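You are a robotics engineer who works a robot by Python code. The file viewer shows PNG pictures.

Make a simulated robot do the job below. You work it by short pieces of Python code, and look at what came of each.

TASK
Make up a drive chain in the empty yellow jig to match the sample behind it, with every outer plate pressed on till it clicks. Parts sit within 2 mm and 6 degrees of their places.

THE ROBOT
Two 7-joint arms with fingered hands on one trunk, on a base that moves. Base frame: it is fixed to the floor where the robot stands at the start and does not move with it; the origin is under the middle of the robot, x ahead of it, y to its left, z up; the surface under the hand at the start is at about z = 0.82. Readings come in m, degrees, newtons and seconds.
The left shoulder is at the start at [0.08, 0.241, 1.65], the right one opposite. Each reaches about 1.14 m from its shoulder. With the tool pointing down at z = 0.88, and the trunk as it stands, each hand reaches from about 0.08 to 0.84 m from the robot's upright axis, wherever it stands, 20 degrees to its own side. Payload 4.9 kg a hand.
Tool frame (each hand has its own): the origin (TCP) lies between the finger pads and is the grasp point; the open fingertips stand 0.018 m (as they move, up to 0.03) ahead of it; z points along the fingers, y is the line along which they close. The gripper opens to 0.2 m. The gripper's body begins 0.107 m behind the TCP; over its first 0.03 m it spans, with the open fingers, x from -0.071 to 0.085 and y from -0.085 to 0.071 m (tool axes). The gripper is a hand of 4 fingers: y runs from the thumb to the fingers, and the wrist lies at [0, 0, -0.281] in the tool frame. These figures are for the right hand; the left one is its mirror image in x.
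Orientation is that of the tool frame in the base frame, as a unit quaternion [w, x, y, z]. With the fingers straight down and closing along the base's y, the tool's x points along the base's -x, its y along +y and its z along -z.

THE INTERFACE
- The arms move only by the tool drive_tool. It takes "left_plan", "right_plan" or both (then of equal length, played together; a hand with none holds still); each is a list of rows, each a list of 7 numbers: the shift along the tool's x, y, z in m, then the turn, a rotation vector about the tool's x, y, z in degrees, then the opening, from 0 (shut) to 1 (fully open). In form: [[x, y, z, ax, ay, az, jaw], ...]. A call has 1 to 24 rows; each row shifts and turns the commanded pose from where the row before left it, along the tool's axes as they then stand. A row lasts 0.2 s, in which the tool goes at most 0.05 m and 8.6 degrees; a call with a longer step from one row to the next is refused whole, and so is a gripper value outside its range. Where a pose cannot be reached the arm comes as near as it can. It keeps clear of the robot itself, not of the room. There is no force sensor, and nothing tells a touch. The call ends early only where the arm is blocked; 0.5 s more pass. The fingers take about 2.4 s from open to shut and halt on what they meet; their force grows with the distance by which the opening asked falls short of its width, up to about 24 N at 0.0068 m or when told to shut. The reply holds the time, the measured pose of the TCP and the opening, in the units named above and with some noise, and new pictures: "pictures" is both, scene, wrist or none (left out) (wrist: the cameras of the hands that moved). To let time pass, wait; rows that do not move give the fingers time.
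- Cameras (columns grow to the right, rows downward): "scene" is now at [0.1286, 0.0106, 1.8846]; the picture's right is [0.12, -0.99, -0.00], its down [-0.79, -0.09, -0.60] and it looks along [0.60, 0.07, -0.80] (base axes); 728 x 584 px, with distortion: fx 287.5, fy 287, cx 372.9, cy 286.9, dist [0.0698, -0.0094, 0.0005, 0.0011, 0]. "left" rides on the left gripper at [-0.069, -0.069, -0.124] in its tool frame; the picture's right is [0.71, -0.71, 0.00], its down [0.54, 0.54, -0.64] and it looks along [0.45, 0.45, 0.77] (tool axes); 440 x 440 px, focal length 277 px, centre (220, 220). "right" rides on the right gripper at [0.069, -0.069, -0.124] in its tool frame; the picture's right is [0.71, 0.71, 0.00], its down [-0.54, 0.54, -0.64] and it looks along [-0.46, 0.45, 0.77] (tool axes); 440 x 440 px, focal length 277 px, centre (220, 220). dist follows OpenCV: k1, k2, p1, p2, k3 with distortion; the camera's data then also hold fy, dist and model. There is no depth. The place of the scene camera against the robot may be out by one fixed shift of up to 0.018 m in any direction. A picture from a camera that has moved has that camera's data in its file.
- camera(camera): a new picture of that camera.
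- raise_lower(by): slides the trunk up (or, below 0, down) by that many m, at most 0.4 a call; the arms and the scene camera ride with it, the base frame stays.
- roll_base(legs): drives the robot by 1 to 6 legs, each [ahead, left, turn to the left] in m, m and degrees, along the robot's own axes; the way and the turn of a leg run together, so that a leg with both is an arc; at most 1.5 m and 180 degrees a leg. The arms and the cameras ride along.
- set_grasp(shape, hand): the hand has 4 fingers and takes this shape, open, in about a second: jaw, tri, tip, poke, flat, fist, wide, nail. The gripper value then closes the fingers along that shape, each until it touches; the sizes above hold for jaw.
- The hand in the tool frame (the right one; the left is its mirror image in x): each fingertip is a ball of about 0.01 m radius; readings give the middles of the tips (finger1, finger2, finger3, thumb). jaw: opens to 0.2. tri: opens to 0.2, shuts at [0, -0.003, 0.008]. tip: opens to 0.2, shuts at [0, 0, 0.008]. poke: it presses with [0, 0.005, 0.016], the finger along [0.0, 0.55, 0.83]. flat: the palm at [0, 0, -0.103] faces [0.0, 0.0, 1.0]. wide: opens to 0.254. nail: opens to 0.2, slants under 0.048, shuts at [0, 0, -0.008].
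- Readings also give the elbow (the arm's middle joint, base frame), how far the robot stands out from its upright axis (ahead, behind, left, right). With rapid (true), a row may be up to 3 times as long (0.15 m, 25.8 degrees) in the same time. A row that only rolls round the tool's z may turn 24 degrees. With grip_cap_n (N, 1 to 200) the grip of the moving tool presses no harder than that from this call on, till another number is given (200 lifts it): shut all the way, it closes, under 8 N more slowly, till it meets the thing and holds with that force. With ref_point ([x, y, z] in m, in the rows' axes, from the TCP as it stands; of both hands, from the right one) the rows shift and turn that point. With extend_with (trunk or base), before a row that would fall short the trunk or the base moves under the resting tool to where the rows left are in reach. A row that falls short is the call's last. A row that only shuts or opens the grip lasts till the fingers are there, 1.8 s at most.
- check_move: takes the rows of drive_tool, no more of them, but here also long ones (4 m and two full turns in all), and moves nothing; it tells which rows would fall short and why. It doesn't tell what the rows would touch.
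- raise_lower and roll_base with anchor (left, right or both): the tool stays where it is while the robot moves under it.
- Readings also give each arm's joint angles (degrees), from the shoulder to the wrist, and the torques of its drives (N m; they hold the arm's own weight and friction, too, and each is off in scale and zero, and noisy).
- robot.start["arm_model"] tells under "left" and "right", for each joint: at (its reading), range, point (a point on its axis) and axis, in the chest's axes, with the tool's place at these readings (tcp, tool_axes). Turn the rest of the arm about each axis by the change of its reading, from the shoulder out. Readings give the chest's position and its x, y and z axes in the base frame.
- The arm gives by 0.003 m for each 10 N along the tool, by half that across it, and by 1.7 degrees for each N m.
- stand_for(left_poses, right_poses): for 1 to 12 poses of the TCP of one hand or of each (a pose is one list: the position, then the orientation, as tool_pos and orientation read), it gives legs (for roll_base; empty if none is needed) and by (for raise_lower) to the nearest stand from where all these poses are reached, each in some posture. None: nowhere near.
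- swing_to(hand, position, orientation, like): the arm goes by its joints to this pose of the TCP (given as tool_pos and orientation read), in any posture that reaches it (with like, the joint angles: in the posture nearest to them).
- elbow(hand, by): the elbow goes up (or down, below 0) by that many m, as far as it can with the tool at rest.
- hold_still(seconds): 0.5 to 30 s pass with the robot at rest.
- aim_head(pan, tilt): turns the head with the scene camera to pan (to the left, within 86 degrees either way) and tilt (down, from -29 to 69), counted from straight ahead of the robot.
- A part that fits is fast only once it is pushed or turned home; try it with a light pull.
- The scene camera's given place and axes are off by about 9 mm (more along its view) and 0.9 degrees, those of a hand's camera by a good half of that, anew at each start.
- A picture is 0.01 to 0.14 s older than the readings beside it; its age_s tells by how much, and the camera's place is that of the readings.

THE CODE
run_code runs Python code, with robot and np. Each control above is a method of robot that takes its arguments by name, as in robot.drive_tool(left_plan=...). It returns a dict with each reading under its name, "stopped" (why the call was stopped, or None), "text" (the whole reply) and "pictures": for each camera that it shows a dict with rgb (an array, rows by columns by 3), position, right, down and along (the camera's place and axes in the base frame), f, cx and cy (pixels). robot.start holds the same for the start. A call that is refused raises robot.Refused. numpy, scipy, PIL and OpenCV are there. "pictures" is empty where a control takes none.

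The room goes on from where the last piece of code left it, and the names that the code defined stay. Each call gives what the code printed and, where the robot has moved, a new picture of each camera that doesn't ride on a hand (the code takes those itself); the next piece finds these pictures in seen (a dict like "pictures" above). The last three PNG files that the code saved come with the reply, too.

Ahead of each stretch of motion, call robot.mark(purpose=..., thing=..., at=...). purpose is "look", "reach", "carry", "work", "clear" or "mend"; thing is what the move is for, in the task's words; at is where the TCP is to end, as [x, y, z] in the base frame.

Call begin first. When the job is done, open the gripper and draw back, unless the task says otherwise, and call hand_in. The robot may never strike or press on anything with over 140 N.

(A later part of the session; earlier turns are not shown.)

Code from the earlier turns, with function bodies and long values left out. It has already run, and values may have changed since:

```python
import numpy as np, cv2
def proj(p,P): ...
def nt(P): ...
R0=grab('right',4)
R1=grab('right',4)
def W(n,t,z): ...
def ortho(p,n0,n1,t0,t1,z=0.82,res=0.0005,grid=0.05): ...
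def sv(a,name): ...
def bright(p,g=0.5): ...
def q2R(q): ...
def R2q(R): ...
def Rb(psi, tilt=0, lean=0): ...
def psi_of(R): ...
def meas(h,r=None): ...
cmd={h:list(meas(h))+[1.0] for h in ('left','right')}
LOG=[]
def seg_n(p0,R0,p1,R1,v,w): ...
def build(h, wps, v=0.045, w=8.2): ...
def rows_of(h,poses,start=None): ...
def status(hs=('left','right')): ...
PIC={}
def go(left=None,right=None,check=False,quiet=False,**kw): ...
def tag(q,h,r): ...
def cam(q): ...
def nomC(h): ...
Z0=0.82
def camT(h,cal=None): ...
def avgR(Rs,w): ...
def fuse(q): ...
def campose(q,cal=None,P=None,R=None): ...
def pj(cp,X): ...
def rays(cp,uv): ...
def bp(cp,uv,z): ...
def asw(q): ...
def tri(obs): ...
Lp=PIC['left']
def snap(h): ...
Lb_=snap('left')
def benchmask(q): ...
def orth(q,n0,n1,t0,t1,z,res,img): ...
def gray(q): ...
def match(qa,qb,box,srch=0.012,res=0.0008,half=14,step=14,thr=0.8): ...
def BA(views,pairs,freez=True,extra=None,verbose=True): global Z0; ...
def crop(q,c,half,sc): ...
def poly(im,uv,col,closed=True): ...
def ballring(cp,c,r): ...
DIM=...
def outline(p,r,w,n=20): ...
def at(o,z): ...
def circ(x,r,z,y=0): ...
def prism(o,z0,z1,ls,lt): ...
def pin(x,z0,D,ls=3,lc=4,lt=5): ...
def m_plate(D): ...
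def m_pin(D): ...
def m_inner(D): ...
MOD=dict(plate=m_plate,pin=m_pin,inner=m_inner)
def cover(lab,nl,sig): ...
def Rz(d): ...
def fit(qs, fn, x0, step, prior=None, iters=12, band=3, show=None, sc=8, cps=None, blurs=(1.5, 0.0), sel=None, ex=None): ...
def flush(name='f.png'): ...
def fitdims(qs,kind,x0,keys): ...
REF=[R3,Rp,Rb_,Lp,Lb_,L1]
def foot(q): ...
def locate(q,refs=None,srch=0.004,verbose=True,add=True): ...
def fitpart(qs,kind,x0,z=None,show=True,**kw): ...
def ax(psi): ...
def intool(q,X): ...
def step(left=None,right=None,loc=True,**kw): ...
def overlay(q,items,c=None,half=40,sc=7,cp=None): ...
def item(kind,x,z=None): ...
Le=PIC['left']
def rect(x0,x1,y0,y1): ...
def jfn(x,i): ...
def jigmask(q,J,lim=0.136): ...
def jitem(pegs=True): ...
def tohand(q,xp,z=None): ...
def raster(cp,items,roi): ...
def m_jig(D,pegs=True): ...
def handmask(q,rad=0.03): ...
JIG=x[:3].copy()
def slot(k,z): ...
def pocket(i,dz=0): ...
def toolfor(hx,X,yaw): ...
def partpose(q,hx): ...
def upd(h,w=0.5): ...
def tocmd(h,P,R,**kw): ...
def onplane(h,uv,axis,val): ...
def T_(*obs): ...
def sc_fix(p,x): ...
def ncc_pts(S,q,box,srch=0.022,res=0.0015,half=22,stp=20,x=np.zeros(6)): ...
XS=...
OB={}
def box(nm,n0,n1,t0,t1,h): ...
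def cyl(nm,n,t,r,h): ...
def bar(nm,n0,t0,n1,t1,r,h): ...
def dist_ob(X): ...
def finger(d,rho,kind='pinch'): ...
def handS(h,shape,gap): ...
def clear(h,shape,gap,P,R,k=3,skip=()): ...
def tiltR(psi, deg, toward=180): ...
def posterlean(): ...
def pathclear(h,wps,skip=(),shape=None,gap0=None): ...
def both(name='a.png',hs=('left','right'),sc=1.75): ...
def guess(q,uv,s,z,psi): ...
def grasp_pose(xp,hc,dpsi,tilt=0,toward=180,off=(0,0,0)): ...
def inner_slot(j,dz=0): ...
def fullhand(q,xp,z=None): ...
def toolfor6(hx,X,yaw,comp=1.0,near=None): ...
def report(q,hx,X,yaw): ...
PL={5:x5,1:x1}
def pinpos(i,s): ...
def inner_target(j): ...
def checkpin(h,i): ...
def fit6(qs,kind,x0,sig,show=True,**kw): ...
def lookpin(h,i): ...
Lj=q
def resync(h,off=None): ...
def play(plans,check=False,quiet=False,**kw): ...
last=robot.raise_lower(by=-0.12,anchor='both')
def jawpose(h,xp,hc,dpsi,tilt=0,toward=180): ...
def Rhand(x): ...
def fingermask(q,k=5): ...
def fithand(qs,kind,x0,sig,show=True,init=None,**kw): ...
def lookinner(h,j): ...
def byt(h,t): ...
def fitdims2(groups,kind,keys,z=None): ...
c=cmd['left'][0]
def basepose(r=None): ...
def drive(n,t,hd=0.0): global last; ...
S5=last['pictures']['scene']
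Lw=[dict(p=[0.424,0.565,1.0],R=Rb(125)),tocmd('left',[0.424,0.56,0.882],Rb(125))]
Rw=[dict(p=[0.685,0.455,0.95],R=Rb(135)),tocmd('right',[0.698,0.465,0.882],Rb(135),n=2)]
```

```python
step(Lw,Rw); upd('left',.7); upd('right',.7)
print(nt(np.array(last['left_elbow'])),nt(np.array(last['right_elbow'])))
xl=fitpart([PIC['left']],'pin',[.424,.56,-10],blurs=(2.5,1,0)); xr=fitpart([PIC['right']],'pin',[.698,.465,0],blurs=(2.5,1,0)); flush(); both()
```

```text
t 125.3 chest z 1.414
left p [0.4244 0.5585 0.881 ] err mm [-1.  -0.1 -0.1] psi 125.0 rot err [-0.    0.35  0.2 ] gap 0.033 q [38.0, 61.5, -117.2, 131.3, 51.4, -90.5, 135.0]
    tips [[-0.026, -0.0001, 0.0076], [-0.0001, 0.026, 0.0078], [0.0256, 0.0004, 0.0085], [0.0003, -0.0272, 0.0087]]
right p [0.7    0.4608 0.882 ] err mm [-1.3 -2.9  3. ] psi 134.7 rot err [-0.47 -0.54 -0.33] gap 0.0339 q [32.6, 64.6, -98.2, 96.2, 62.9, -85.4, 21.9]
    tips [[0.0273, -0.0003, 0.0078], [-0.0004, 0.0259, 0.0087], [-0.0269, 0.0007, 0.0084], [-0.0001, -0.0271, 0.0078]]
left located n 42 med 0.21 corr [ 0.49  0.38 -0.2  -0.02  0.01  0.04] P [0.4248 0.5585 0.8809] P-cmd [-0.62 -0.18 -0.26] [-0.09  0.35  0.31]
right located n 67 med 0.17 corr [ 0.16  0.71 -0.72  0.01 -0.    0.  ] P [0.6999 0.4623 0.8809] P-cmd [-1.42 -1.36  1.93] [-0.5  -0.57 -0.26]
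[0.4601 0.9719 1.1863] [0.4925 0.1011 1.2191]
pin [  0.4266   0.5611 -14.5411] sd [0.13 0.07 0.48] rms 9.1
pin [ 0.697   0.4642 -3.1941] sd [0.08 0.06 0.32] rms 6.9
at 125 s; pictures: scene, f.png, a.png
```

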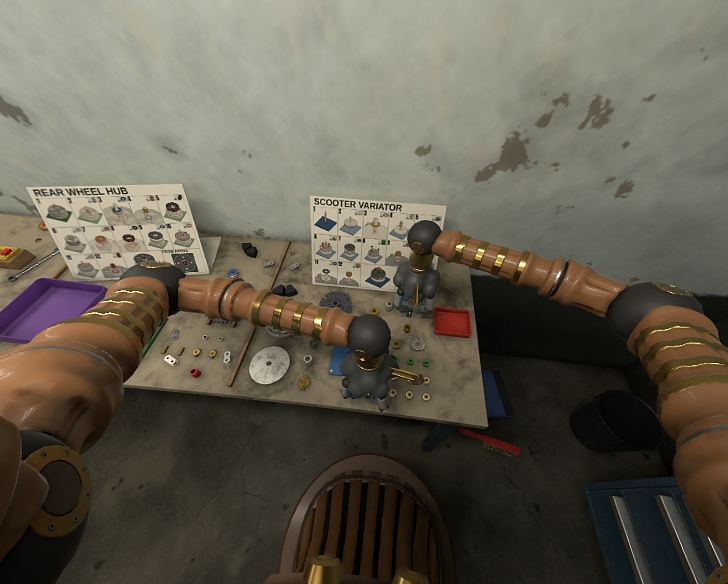

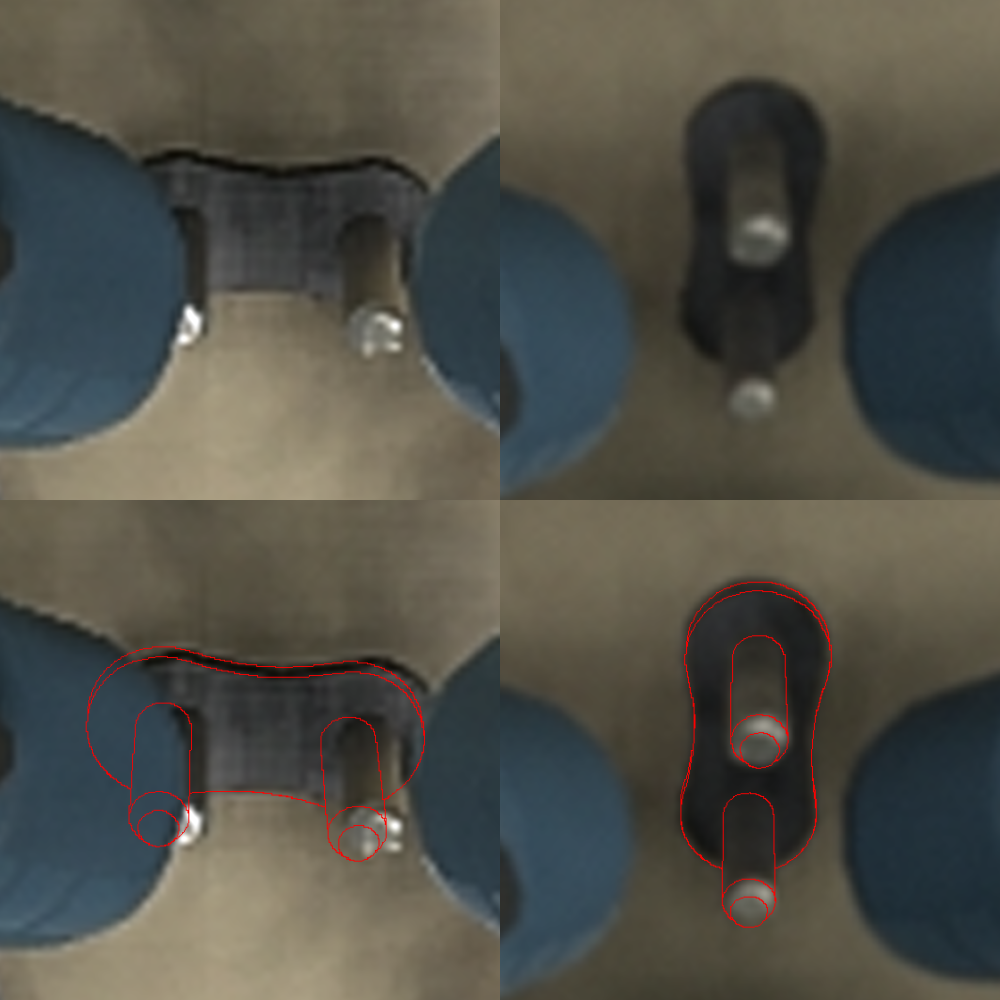

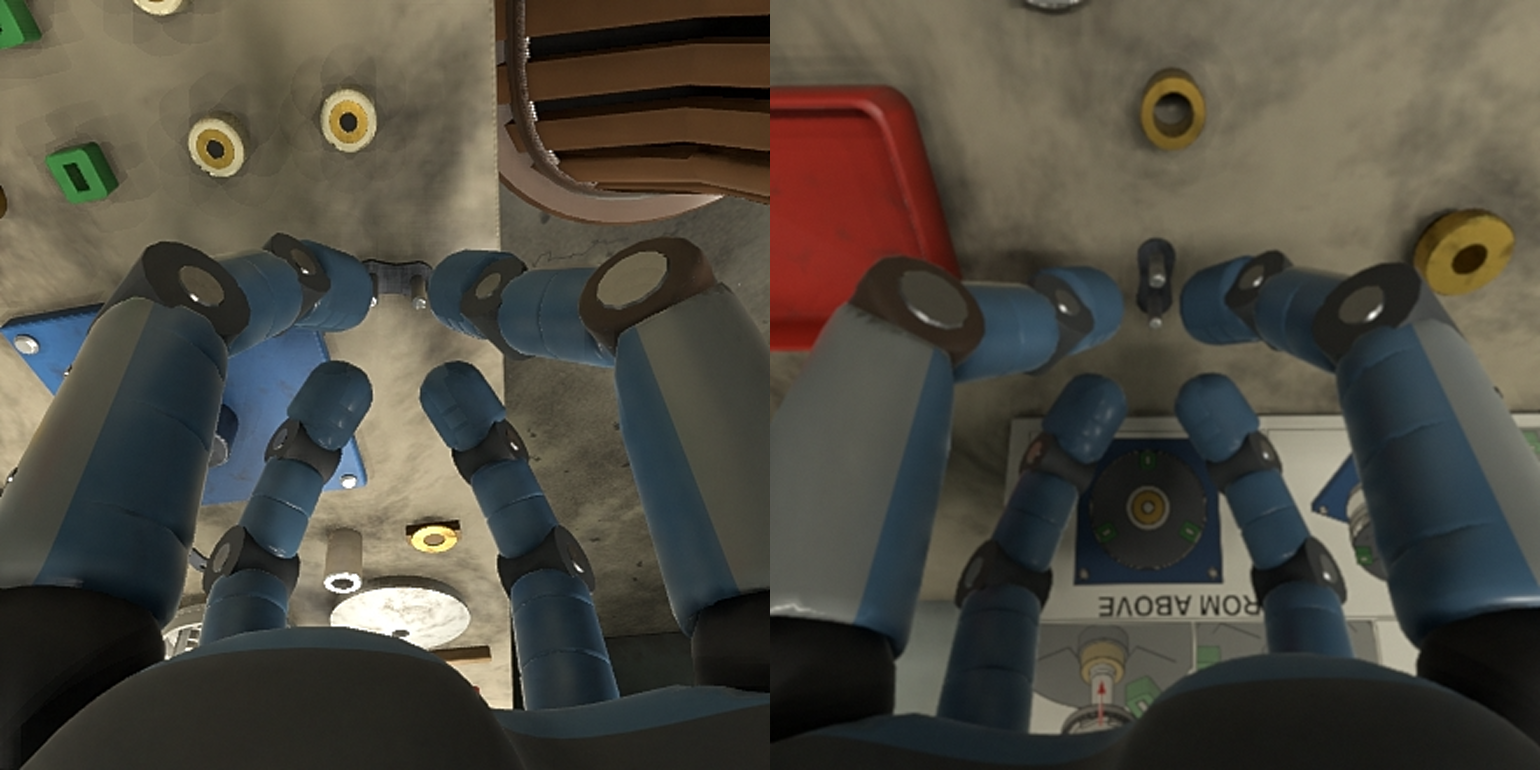

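```python
xl=fitpart([PIC['left']],'pin',[.4248,.5615,-13],blurs=(0.6,0)); flush()
Pl,Rl=jawpose('left',xl,0.0165,135); Pr,Rr=jawpose('right',xr,0.0165,135)
print(clear('left','jaw',.033,Pl,Rl),clear('right','jaw',.033,Pr,Rr))
step(tocmd('left',Pl,Rl,n=4),tocmd('right',Pr,Rr,n=4))
xl=fitpart([PIC['left']],'pin',xl,blurs=(0.6,0)); xr=fitpart([PIC['right']],'pin',xr); flush('g.png')
print(intool(PIC['left'],np.r_[xl[:2],Z0]),intool(PIC['right'],np.r_[xr[:2],Z0]))
```

```text
pin [  0.425    0.5614 -12.3171] sd [0.09 0.05 0.33] rms 8.8
[(4.1, 'bbase'), (12.8, 'rollers'), (31.2, 'shaft'), ('low', 5.0)] [(21.2, 'g5'), (21.2, 'sl2'), (37.1, 'rtray'), ('low', 5.0)]
t 126.6 chest z 1.414
left p [0.424  0.5603 0.8428] err mm [-1.4  1.1 -0.1] psi 122.9 rot err [-0.02  0.39  0.5 ] gap 0.033 q [38.3, 60.1, -120.9, 127.6, 48.0, -87.2, 131.6]
    tips [[-0.026, -0.0001, 0.0076], [-0.0001, 0.026, 0.0078], [0.0256, 0.0004, 0.0085], [0.0003, -0.0272, 0.0087]]
right p [0.6986 0.4611 0.8434] err mm [-0.  -3.7  2.7] psi 131.9 rot err [-0.38 -0.43 -0.07] gap 0.0339 q [32.5, 61.4, -99.3, 93.1, 60.5, -83.1, 22.8]
    tips [[0.0273, -0.0003, 0.0078], [-0.0004, 0.0259, 0.0087], [-0.0269, 0.0007, 0.0084], [-0.0001, -0.0271, 0.0078]]
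left located n 38 med 0.27 corr [ 0.93  0.29 -0.43 -0.03 -0.   -0.03] P [0.4249 0.5594 0.8428] P-cmd [-0.56  0.14 -0.08] [-0.05  0.42  0.42]
right located n 68 med 0.21 corr [ 0.29  0.76 -0.95  0.02 -0.01 -0.05] P [0.6979 0.4629 0.8421] P-cmd [-0.66 -1.96  1.42] [-0.36 -0.43 -0.12]
pin [  0.4246   0.5615 -11.8722] sd [0.09 0.07 0.52] rms 12.1
pin [ 0.6967  0.4642 -2.945 ] sd [0.06 0.05 0.23] rms 6.6
[0.002  0.001  0.0243] [ 0.0019 -0.      0.0237]
at 127 s; pictures: scene, f.png, g.png
```

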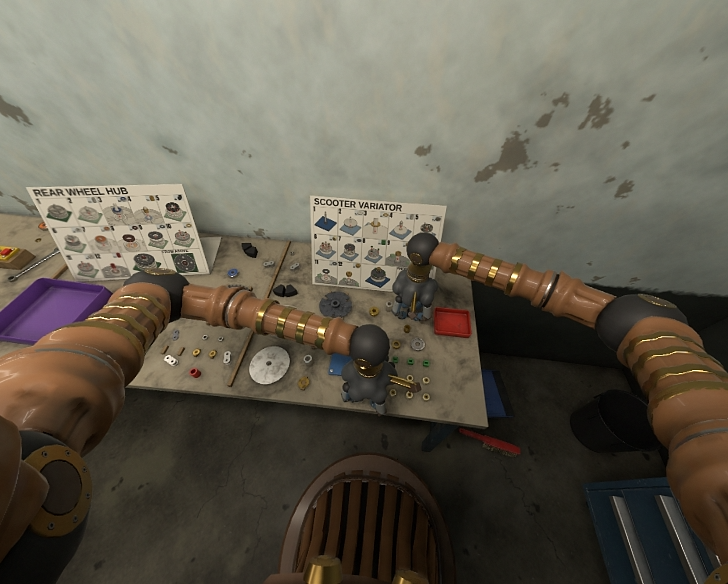

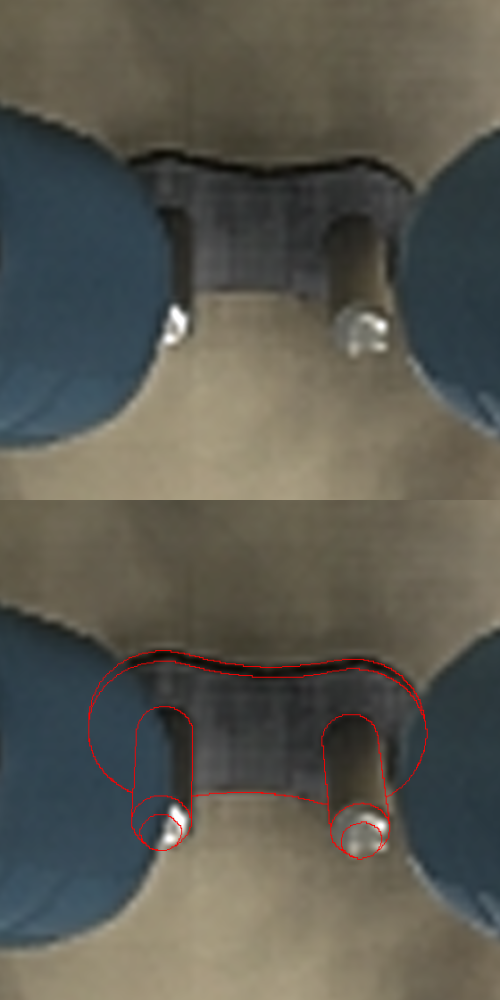

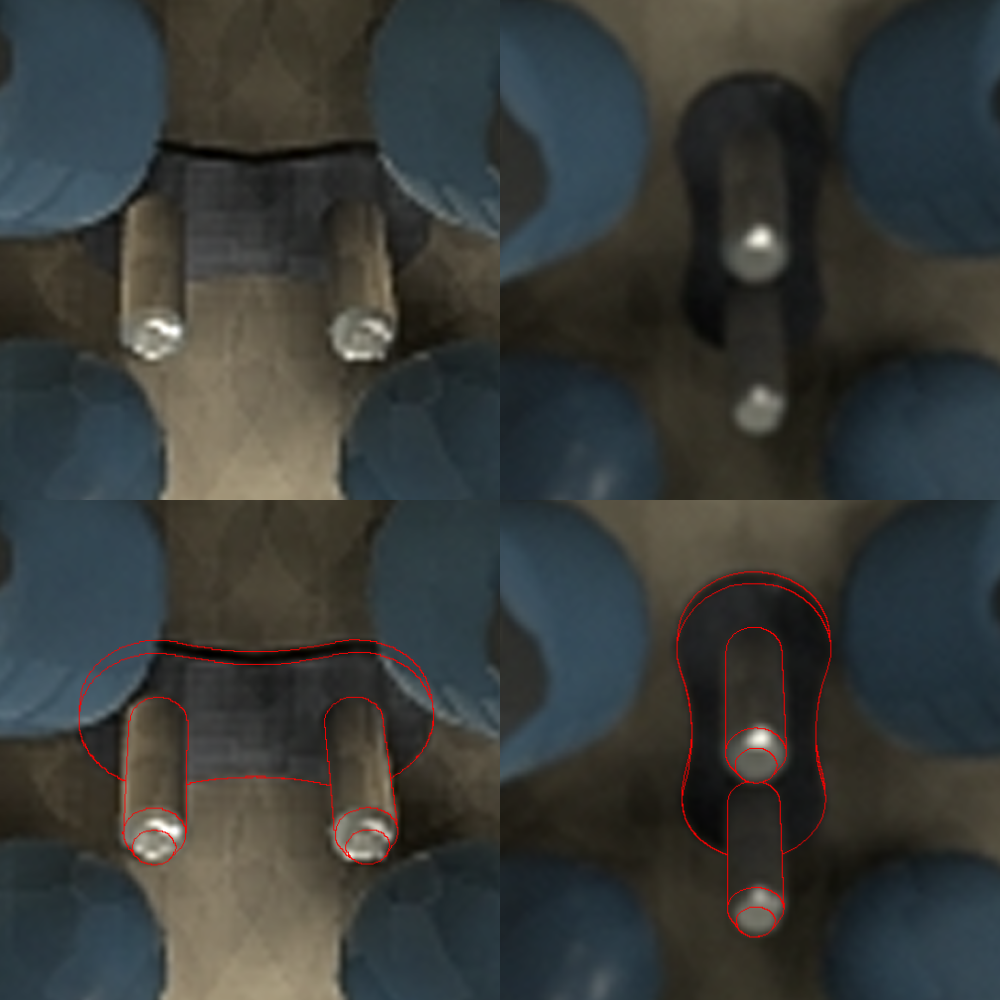

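```python
import inspect
for o in OB: print(o if not isinstance(OB,dict) else (o,OB[o]))
for h in ('left','right'): locate(snap(h),add=False)
both()
```

```text
('jig', ('b', 0.553, 0.607, 1.812, 2.146, 0.012))
('red', ('b', 0.566, 0.596, 1.814, 1.833, 0.021))
('chain', ('b', 0.57, 0.59, 1.852, 2.108, 0.034))
('sample', ('b', 0.705, 0.766, 1.805, 2.16, 0.041))
('schain', ('b', 0.731, 0.753, 1.81, 2.113, 0.065))
('carrier', ('c', 0.645, 2.268, 0.645, 2.268, 0.066, 0.03))
('carrierhub', ('c', 0.645, 2.268, 0.645, 2.268, 0.05, 0.052))
('damp1', ('c', 0.82, 2.283, 0.82, 2.283, 0.04, 0.028))
('damp2', ('c', 0.435, 2.228, 0.435, 2.228, 0.04, 0.028))
('wtray', ('b', 0.51, 0.89, 2.365, 2.62, 0.06))
('orange', ('c', 0.917, 1.88, 0.917, 1.88, 0.019, 0.015))
('dring', ('c', 0.915, 1.7, 0.915, 1.7, 0.022, 0.01))
('wrench', ('c', 0.668, 1.793, 0.815, 1.755, 0.009, 0.005))
('nut0', ('c', 0.622, 1.712, 0.622, 1.712, 0.008, 0.008))
('wood0', ('b', 0.396, 0.422, 1.825, 1.843, 0.011))
('wood1', ('b', 0.396, 0.422, 1.8855, 1.9035, 0.011))
('wood2', ('b', 0.396, 0.422, 1.946, 1.964, 0.011))
('wood3', ('b', 0.396, 0.422, 2.0065, 2.0244999999999997, 0.011))
('wood4', ('b', 0.396, 0.422, 2.067, 2.085, 0.011))
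('wood5', ('b', 0.396, 0.422, 2.1275, 2.1455, 0.011))
('div1', ('b', 0.388, 0.96, 1.662, 1.673, 0.012))
('ptray', ('b', 0.452, 0.652, 1.44, 1.657, 0.051))
('hub', ('c', 0.5, 1.31, 0.5, 1.31, 0.072, 0.062))
('hubbase', ('b', 0.415, 0.58, 1.227, 1.395, 0.012))
('hubshaft', ('c', 0.5, 1.31, 0.5, 1.31, 0.008, 0.13))
('bl1', ('b', 0.68, 0.725, 1.27, 1.282, 0.016))
('bl2', ('b', 0.68, 0.725, 1.339, 1.351, 0.016))
('sprocket', ('c', 0.652, 1.053, 0.652, 1.053, 0.079, 0.02))
('blue', ('c', 0.778, 1.1, 0.778, 1.1, 0.018, 0.016))
('damp3', ('c', 0.9, 1.08, 0.9, 1.08, 0.042, 0.028))
('nut1.08', ('c', 0.528, 1.08, 0.528, 1.08, 0.008, 0.009))
('gw1.08', ('c', 0.479, 1.08, 0.479, 1.08, 0.012, 0.012))
('nut1.03', ('c', 0.528, 1.033, 0.528, 1.033, 0.008, 0.009))
('gw1.03', ('c', 0.479, 1.033, 0.479, 1.033, 0.012, 0.012))
('st1.18', ('b', 0.465, 0.49, 1.1720000000000002, 1.182, 0.01))
('st1.13', ('b', 0.465, 0.49, 1.125, 1.1349999999999998, 0.01))
('rednut', ('c', 0.418, 1.052, 0.418, 1.052, 0.011, 0.022))
('div2', ('b', 0.395, 0.965, 0.941, 0.953, 0.012))
('damp4', ('c', 0.73, 0.875, 0.73, 0.875, 0.036, 0.028))
('pulley', ('c', 0.612, 0.855, 0.612, 0.855, 0.058, 0.042))
('disc', ('c', 0.465, 0.857, 0.465, 0.857, 0.059, 0.024))
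('ramp', ('c', 0.693, 0.705, 0.693, 0.705, 0.057, 0.022))
('ramphub', ('c', 0.693, 0.705, 0.693, 0.705, 0.013, 0.034))
('ring', ('c', 0.548, 0.747, 0.548, 0.747, 0.015, 0.012))
('sl1', ('c', 0.485, 0.747, 0.485, 0.747, 0.012, 0.042))
('gw3', ('c', 0.427, 0.745, 0.427, 0.745, 0.017, 0.012))
('bbase', ('b', 0.46, 0.598, 0.55, 0.688, 0.008))
('shaft', ('c', 0.53, 0.62, 0.53, 0.62, 0.012, 0.14))
('g4', ('c', 0.682, 0.58, 0.682, 0.58, 0.016, 0.022))
('sl2', ('c', 0.707, 0.533, 0.707, 0.533, 0.012, 0.036))
('g5', ('c', 0.633, 0.47, 0.633, 0.47, 0.011, 0.024))
('g6', ('c', 0.575, 0.5, 0.575, 0.5, 0.013, 0.012))
('n7', ('c', 0.585, 0.432, 0.585, 0.432, 0.023, 0.012))
('rollers', ('b', 0.417, 0.535, 0.4, 0.511, 0.013))
('rtray', ('b', 0.63, 0.727, 0.23, 0.388, 0.022))
left located n 55 med 0.15 corr [ 0.92  0.36 -0.49 -0.04 -0.   -0.03] P [0.4248 0.5594 0.8428] P-cmd [-0.58  0.21 -0.15] [-0.06  0.41  0.41]
right located n 110 med 0.13 corr [ 0.28  0.76 -0.91  0.01 -0.02 -0.05] P [0.6979 0.4629 0.8422] P-cmd [-0.66 -1.96  1.46] [-0.37 -0.43 -0.11]
at 127 s; pictures: a.png
```

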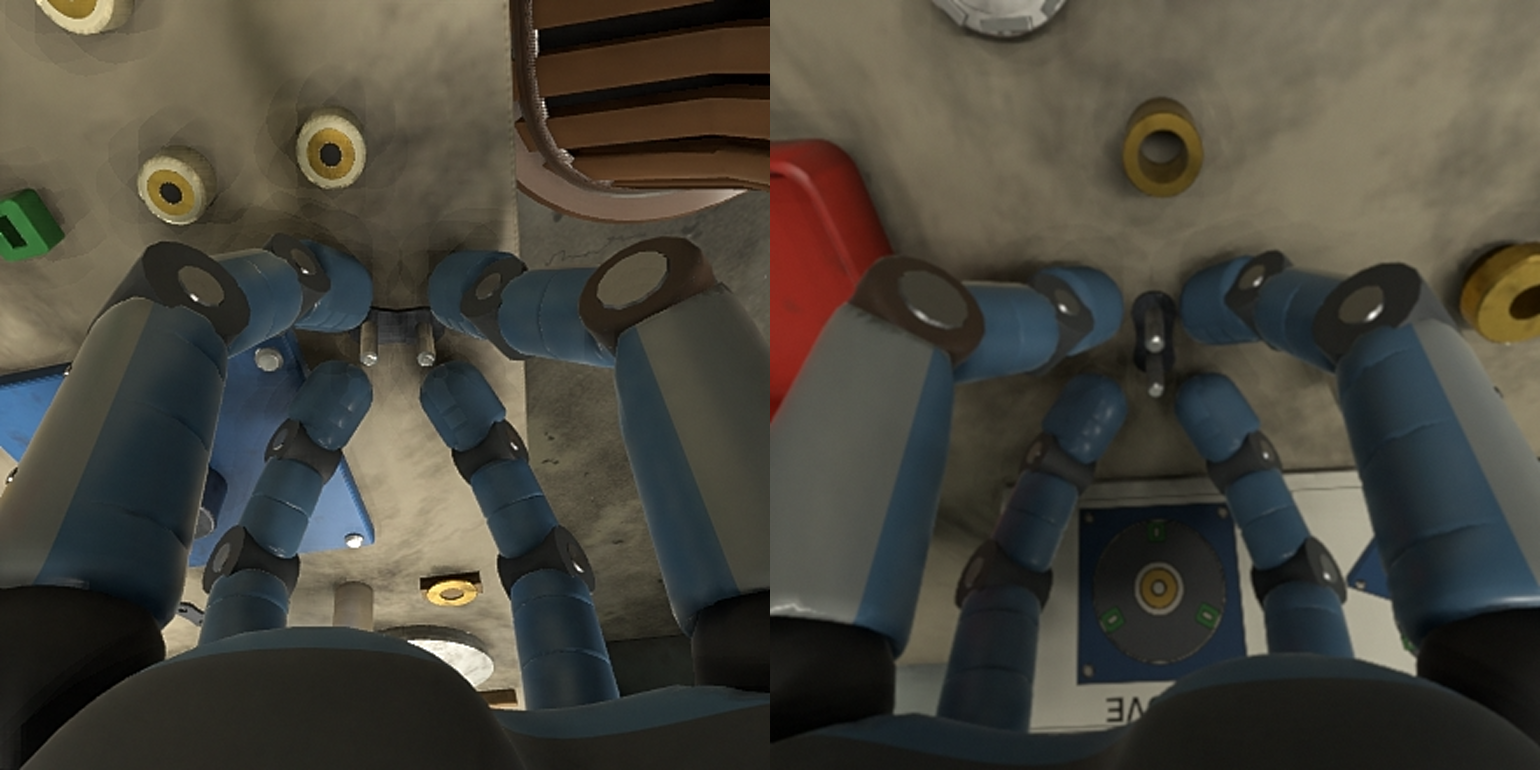

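```python
robot.mark(purpose='reach',thing='pin links',at=list(W(0.6967,0.4642,0.843)))
pr=cmd['right'][0]+cmd['right'][1]@np.array([0.002,0,0]); pl=cmd['left'][0]+cmd['left'][1]@np.array([0.0005,-0.0003,0])
step([dict(p=pl,g=0.055),dict(g=0.055,n=2)],[dict(p=pr,g=0.055),dict(g=0.055,n=2)],grip_cap_n=5)
HX={}
for h,xp in (('left',xl),('right',xr)):
    x0=fullhand(PIC[h],xp); print(x0)
    HX[h]=fithand([PIC[h]],'pin',x0,np.array([.003,.003,.0005,6,2,2]),band=2)
flush(); both()
```

```text
t 127.6 chest z 1.414
left p [0.424  0.5603 0.8428] err mm [-0.9  0.8 -0.1] psi 122.9 rot err [-0.02  0.39  0.5 ] gap 0.0163 q [38.3, 60.1, -120.9, 127.7, 48.0, -87.2, 131.6]
    tips [[-0.0166, -0.0005, 0.0073], [-0.0003, 0.0163, 0.0081], [0.017, -0.0001, 0.0082], [-0.0003, -0.0168, 0.0072]]
right p [0.6957 0.4639 0.8429] err mm [-1.5 -2.4  2.2] psi 131.9 rot err [-0.39 -0.54 -0.07] gap 0.0148 q [32.4, 61.3, -99.3, 93.2, 60.4, -83.2, 23.1]
    tips [[0.0169, 0.0001, 0.0076], [-0.0002, 0.0171, 0.008], [-0.0171, 0.0005, 0.0083], [0.0, -0.0166, 0.0079]]
left located n 52 med 0.19 corr [ 0.83  0.21 -0.56 -0.04 -0.   -0.02] P [0.4248 0.5593 0.8427] P-cmd [-0.1  -0.17 -0.16] [-0.06  0.4   0.43]
right located n 116 med 0.17 corr [ 0.79  0.94 -1.38  0.01 -0.02 -0.06] P [0.6966 0.4646 0.8423] P-cmd [-0.72 -1.73  1.57] [-0.33 -0.55 -0.14]
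[ 0.002   0.001   0.0243 45.2813 -0.042   0.1133]
in hand [ 1.83  1.65 24.27] [40.9 -0.7  0.4] sd [0.19 0.18 0.6  1.38 1.05 1.25] rms 10.9
[-0.0003 -0.0002  0.0238 45.2098  0.0523 -0.1189]
in hand [-0.46  0.77 24.08] [45.1  0.4  0.5] sd [0.17 0.11 0.53 0.51 0.92 0.53] rms 6.3
at 128 s; pictures: scene, f.png, a.png
```

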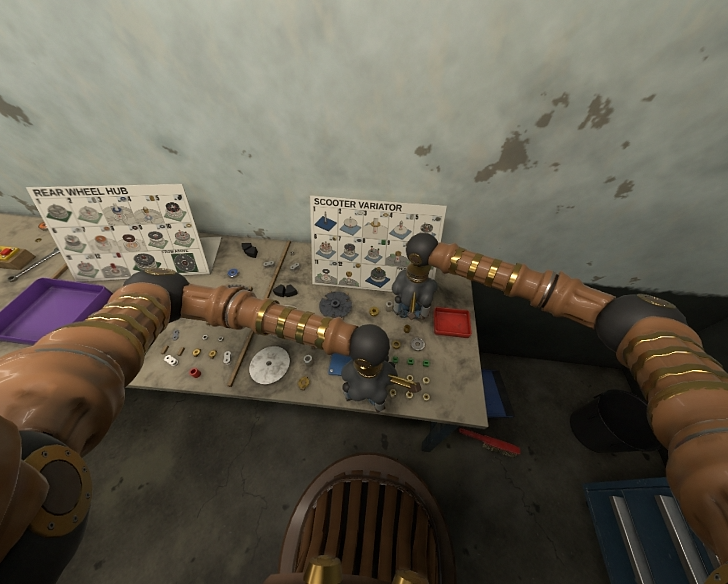

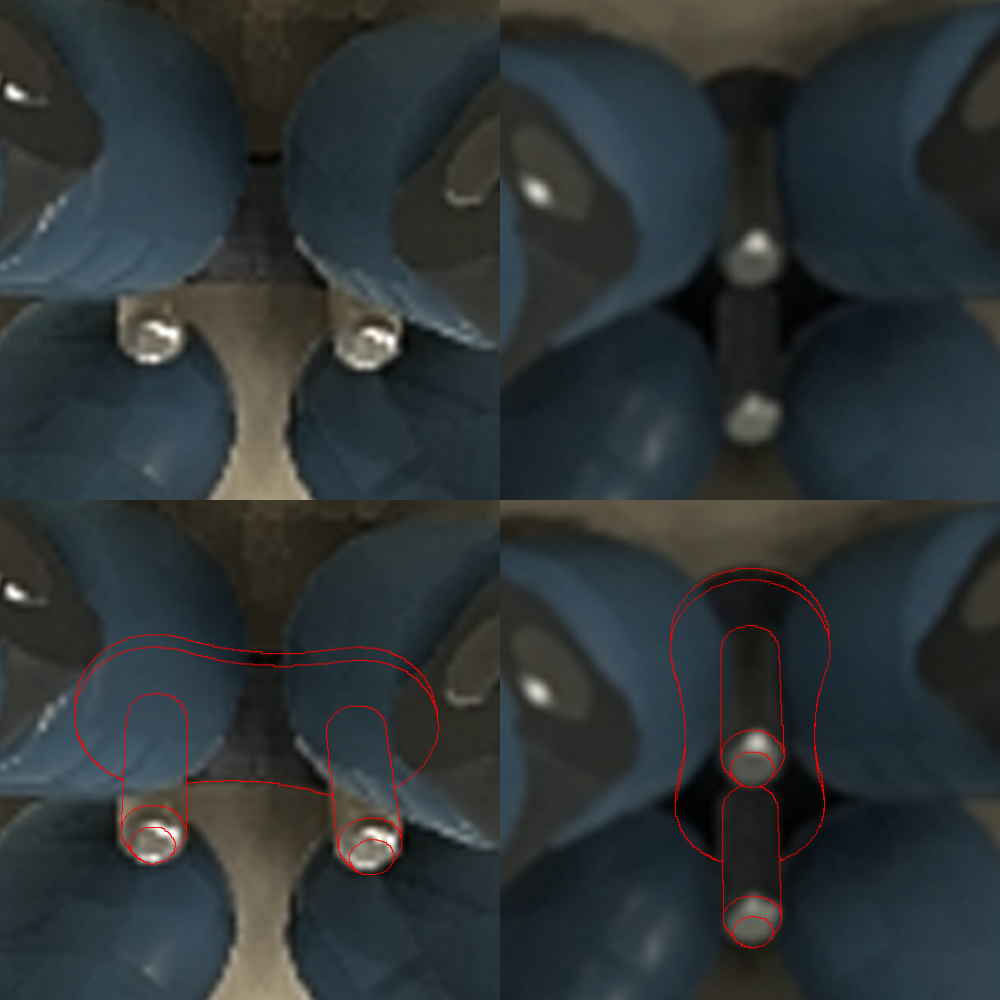

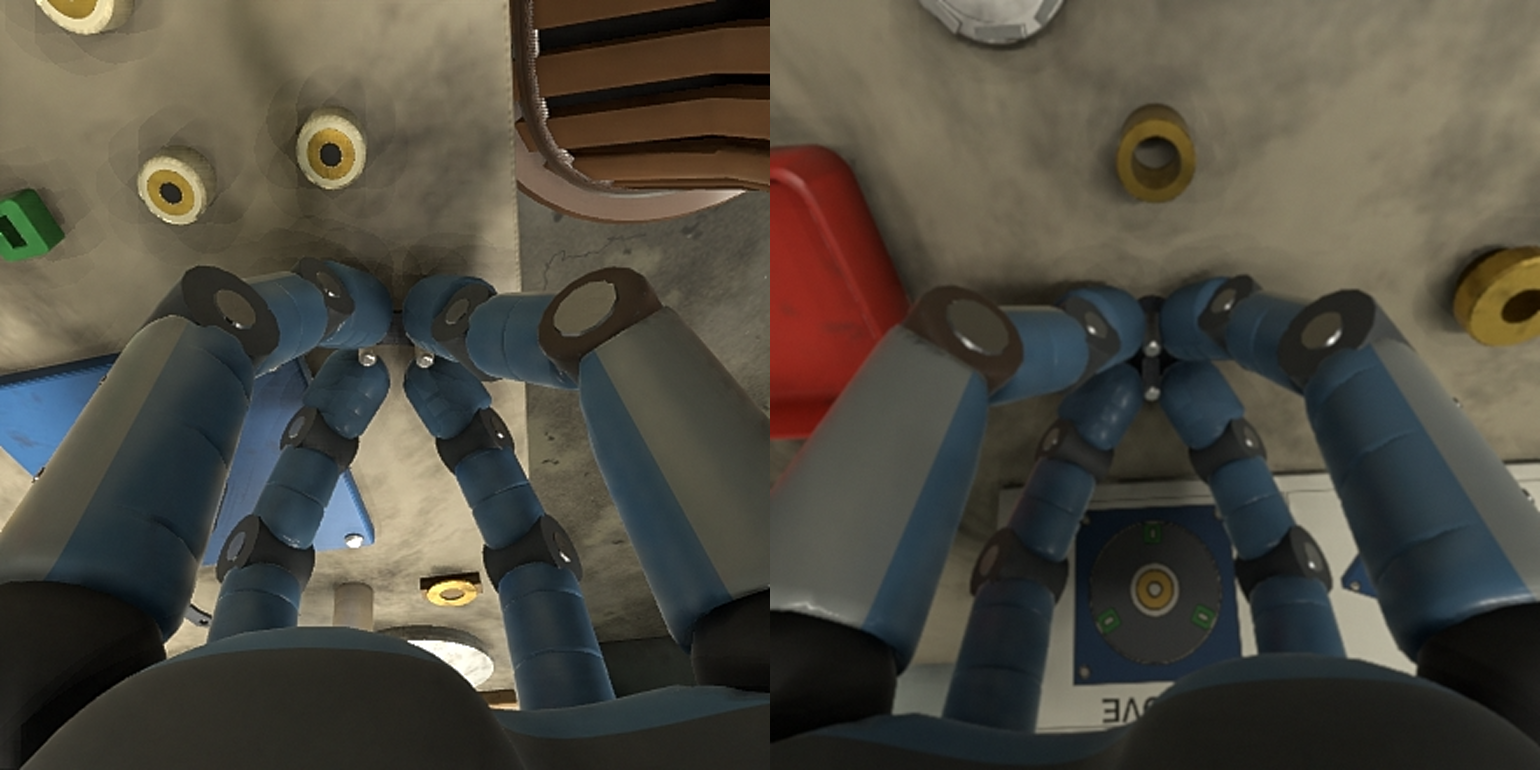

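```python
pl=cmd['left'][0]; pr=cmd['right'][0]
wl=[dict(p=pl+[0,0,0.012],n=2),dict(p=pl+[0,0,0.05],n=2),dict(p=[0.425,0.58,0.99],R=Rb(100)),dict(p=[0.47,0.79,1.02],R=Rb(45.5))]
wr=[dict(p=pr+[0,0,0.012],n=2),dict(p=pr+[0,0,0.05],n=2),dict(p=[0.67,0.45,0.99],R=Rb(110)),dict(p=[0.57,0.44,1.02],R=Rb(45.5))]
pathclear('left',wl,gap0=0.015); pathclear('right',wr,gap0=0.015)
print(len(build('left',wl)),len(build('right',wr)))
r=go(wl,wr,check=True)
```

```text
left path clearance (14.2, 'bbase', 'row', 0, 'of', 14) low 10.9
right path clearance (24.2, 'sl2', 'row', 0, 'of', 15) low 10.8
14 15
every row is in reach
left fingertips at the last pose, as now bent (base frame): [[0.848, 0.312, 1.012], [0.867, 0.297, 1.011], [0.882, 0.316, 1.011], [0.863, 0.33, 1.012]]
right fingertips at the last pose, as now bent (base frame): [[0.734, -0.019, 1.013], [0.719, -0.038, 1.014], [0.7, -0.022, 1.013], [0.715, -0.004, 1.013]]
at 128 s; pictures: scene
```

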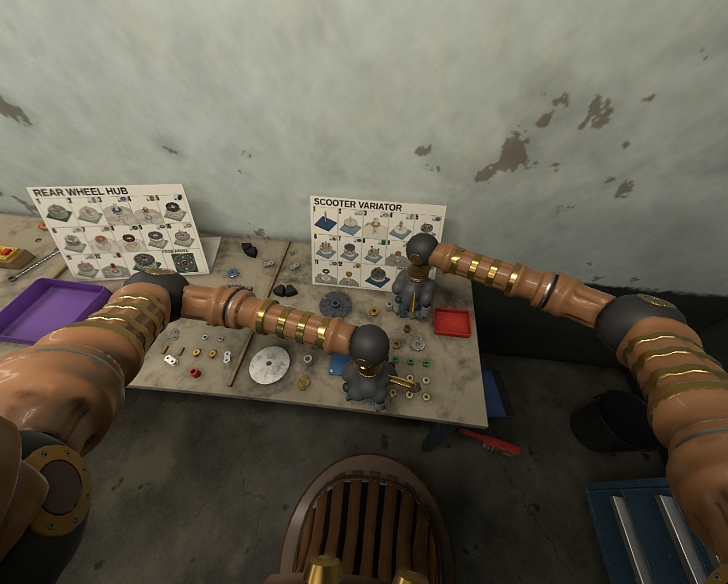

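```python
robot.mark(purpose='carry',thing='pin links',at=list(W(0.57,0.44,1.02)))
step(wl,wr,loc=False)
for h in ('left','right'):
    HX[h]=fithand([PIC[h]],'pin',HX[h],np.array([.002,.002,.001,5,3,3]),band=2)
flush(); both()
print(nt(np.array(last['left_elbow'])),nt(np.array(last['right_elbow'])),last['stands out'])
```

```text
t 131.2 chest z 1.4154
left p [0.4684 0.7912 1.0195] err mm [-1.6  1.2 -0.5] psi 45.5 rot err [-0.47  0.35 -0.03] gap 0.011 q [68.4, 93.7, -112.4, 143.4, 74.1, -73.4, 31.8]
    tips [[-0.0154, -0.0004, 0.0084], [0.0006, 0.0154, 0.0084], [0.0153, 0.0002, 0.0081], [0.0001, -0.0151, 0.0077]]
right p [0.5672 0.4394 1.0213] err mm [-2.8 -0.6  1.3] psi 45.1 rot err [-0.5  -0.3  -0.37] gap 0.0132 q [41.3, 70.8, -94.8, 125.6, 71.1, -97.7, 128.8]
    tips [[0.0112, 0.0001, 0.0066], [-0.0007, 0.0121, 0.006], [-0.0127, 0.0007, 0.0054], [-0.0005, -0.0133, 0.0062]]
in hand [ 4.7   1.54 23.84] [42.2 -1.4  0.6] sd [0.41 0.44 1.15 2.21 2.64 2.32] rms 9.7
in hand [-0.15  0.46 24.11] [43.   0.2  0.8] sd [1.16 0.47 1.13 4.37 2.95 2.88] rms 3.6
[0.3333 1.1664 1.4281] [0.4787 0.0341 1.2625] [0.585, 0.3, 0.722, 0.565]
at 131 s; pictures: scene, f.png, a.png
```

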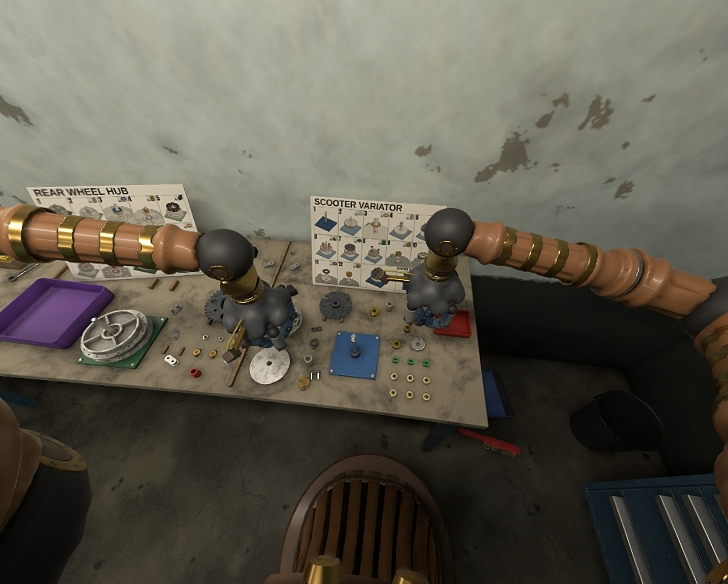

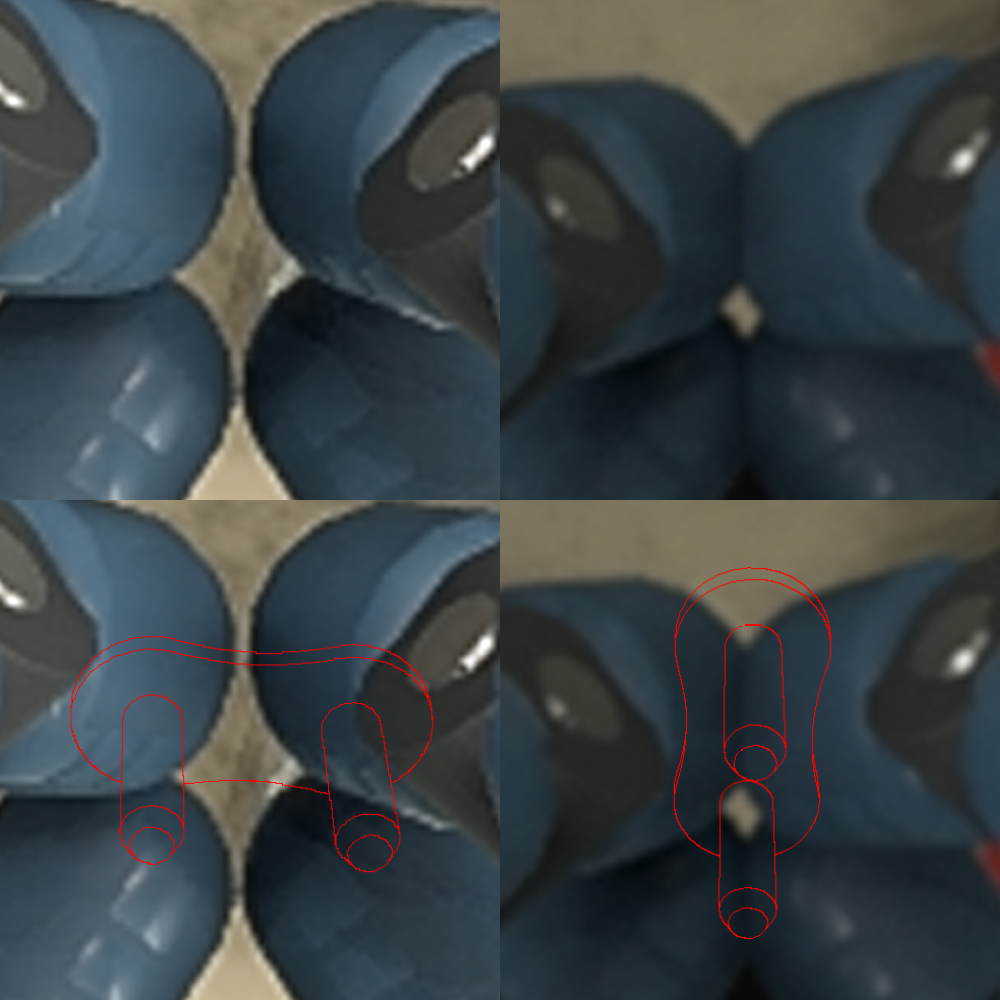

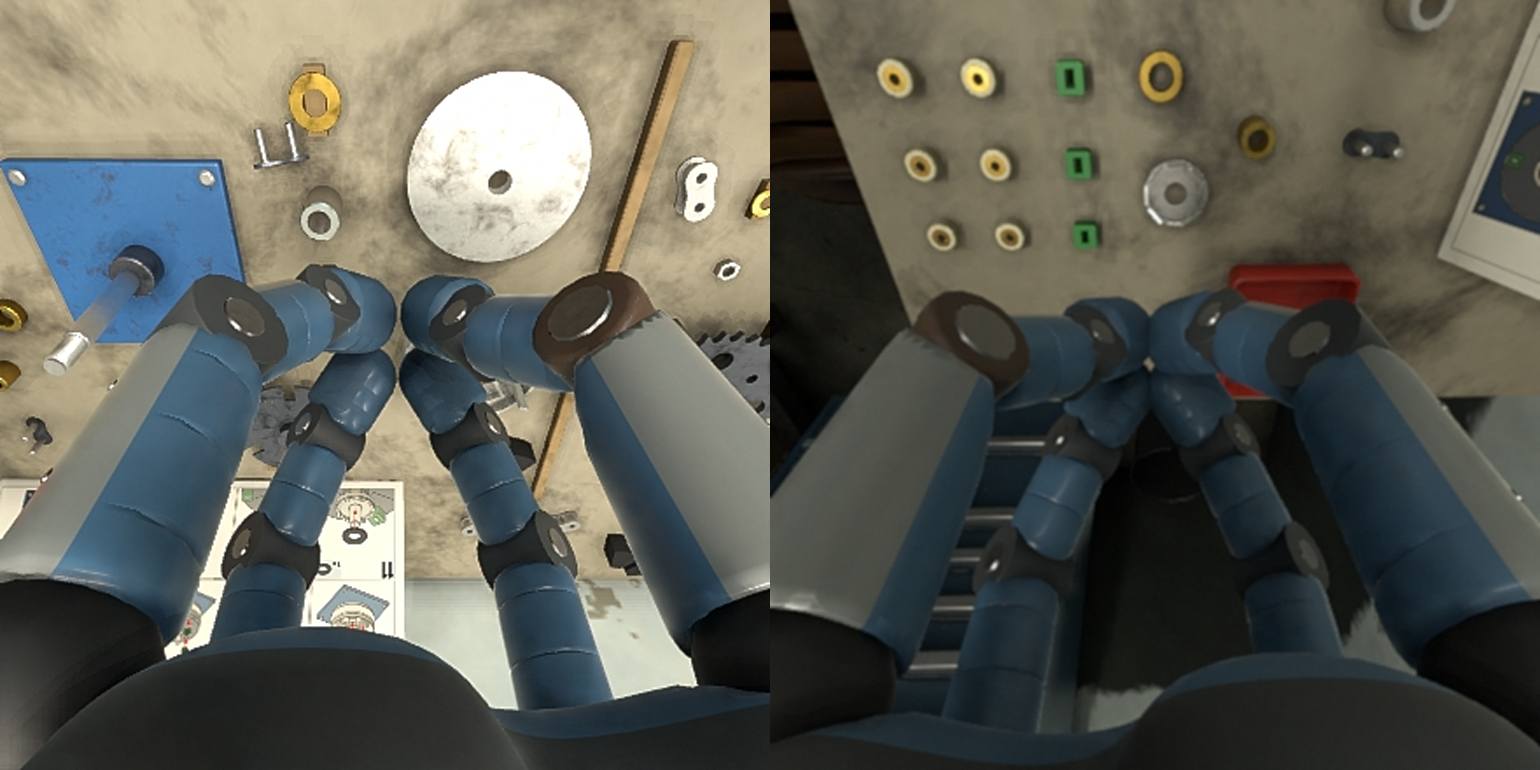

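```python
for h in ('left','right'): locate(PIC[h],srch=0.006)
q=PIC['left']
im,_=crop(q,(168,78),50,9); sv(im,'a.png')
o=ortho(asw(q),0.38,0.62,0.58,0.9,z=Z0,res=0.0003,grid=0.02); sv(o,'b.png')
im,_=crop(bright(PIC['right'],0.7),(345,82),35,10); sv(im,'c.png')
```

```text
left located n 111 med 0.23 corr [-0.84  1.19 -1.52 -0.01  0.03 -0.  ] P [0.4669 0.7928 1.0178] P-cmd [-3.13  2.79 -2.22] [-0.47  0.39 -0.05]
right located n 127 med 0.21 corr [ 1.26  1.5   0.18  0.04 -0.07  0.02] P [0.5678 0.442  1.0213] P-cmd [-2.21  1.97  1.32] [-0.41 -0.28 -0.27]
at 131 s; pictures: a.png, b.png, c.png
```

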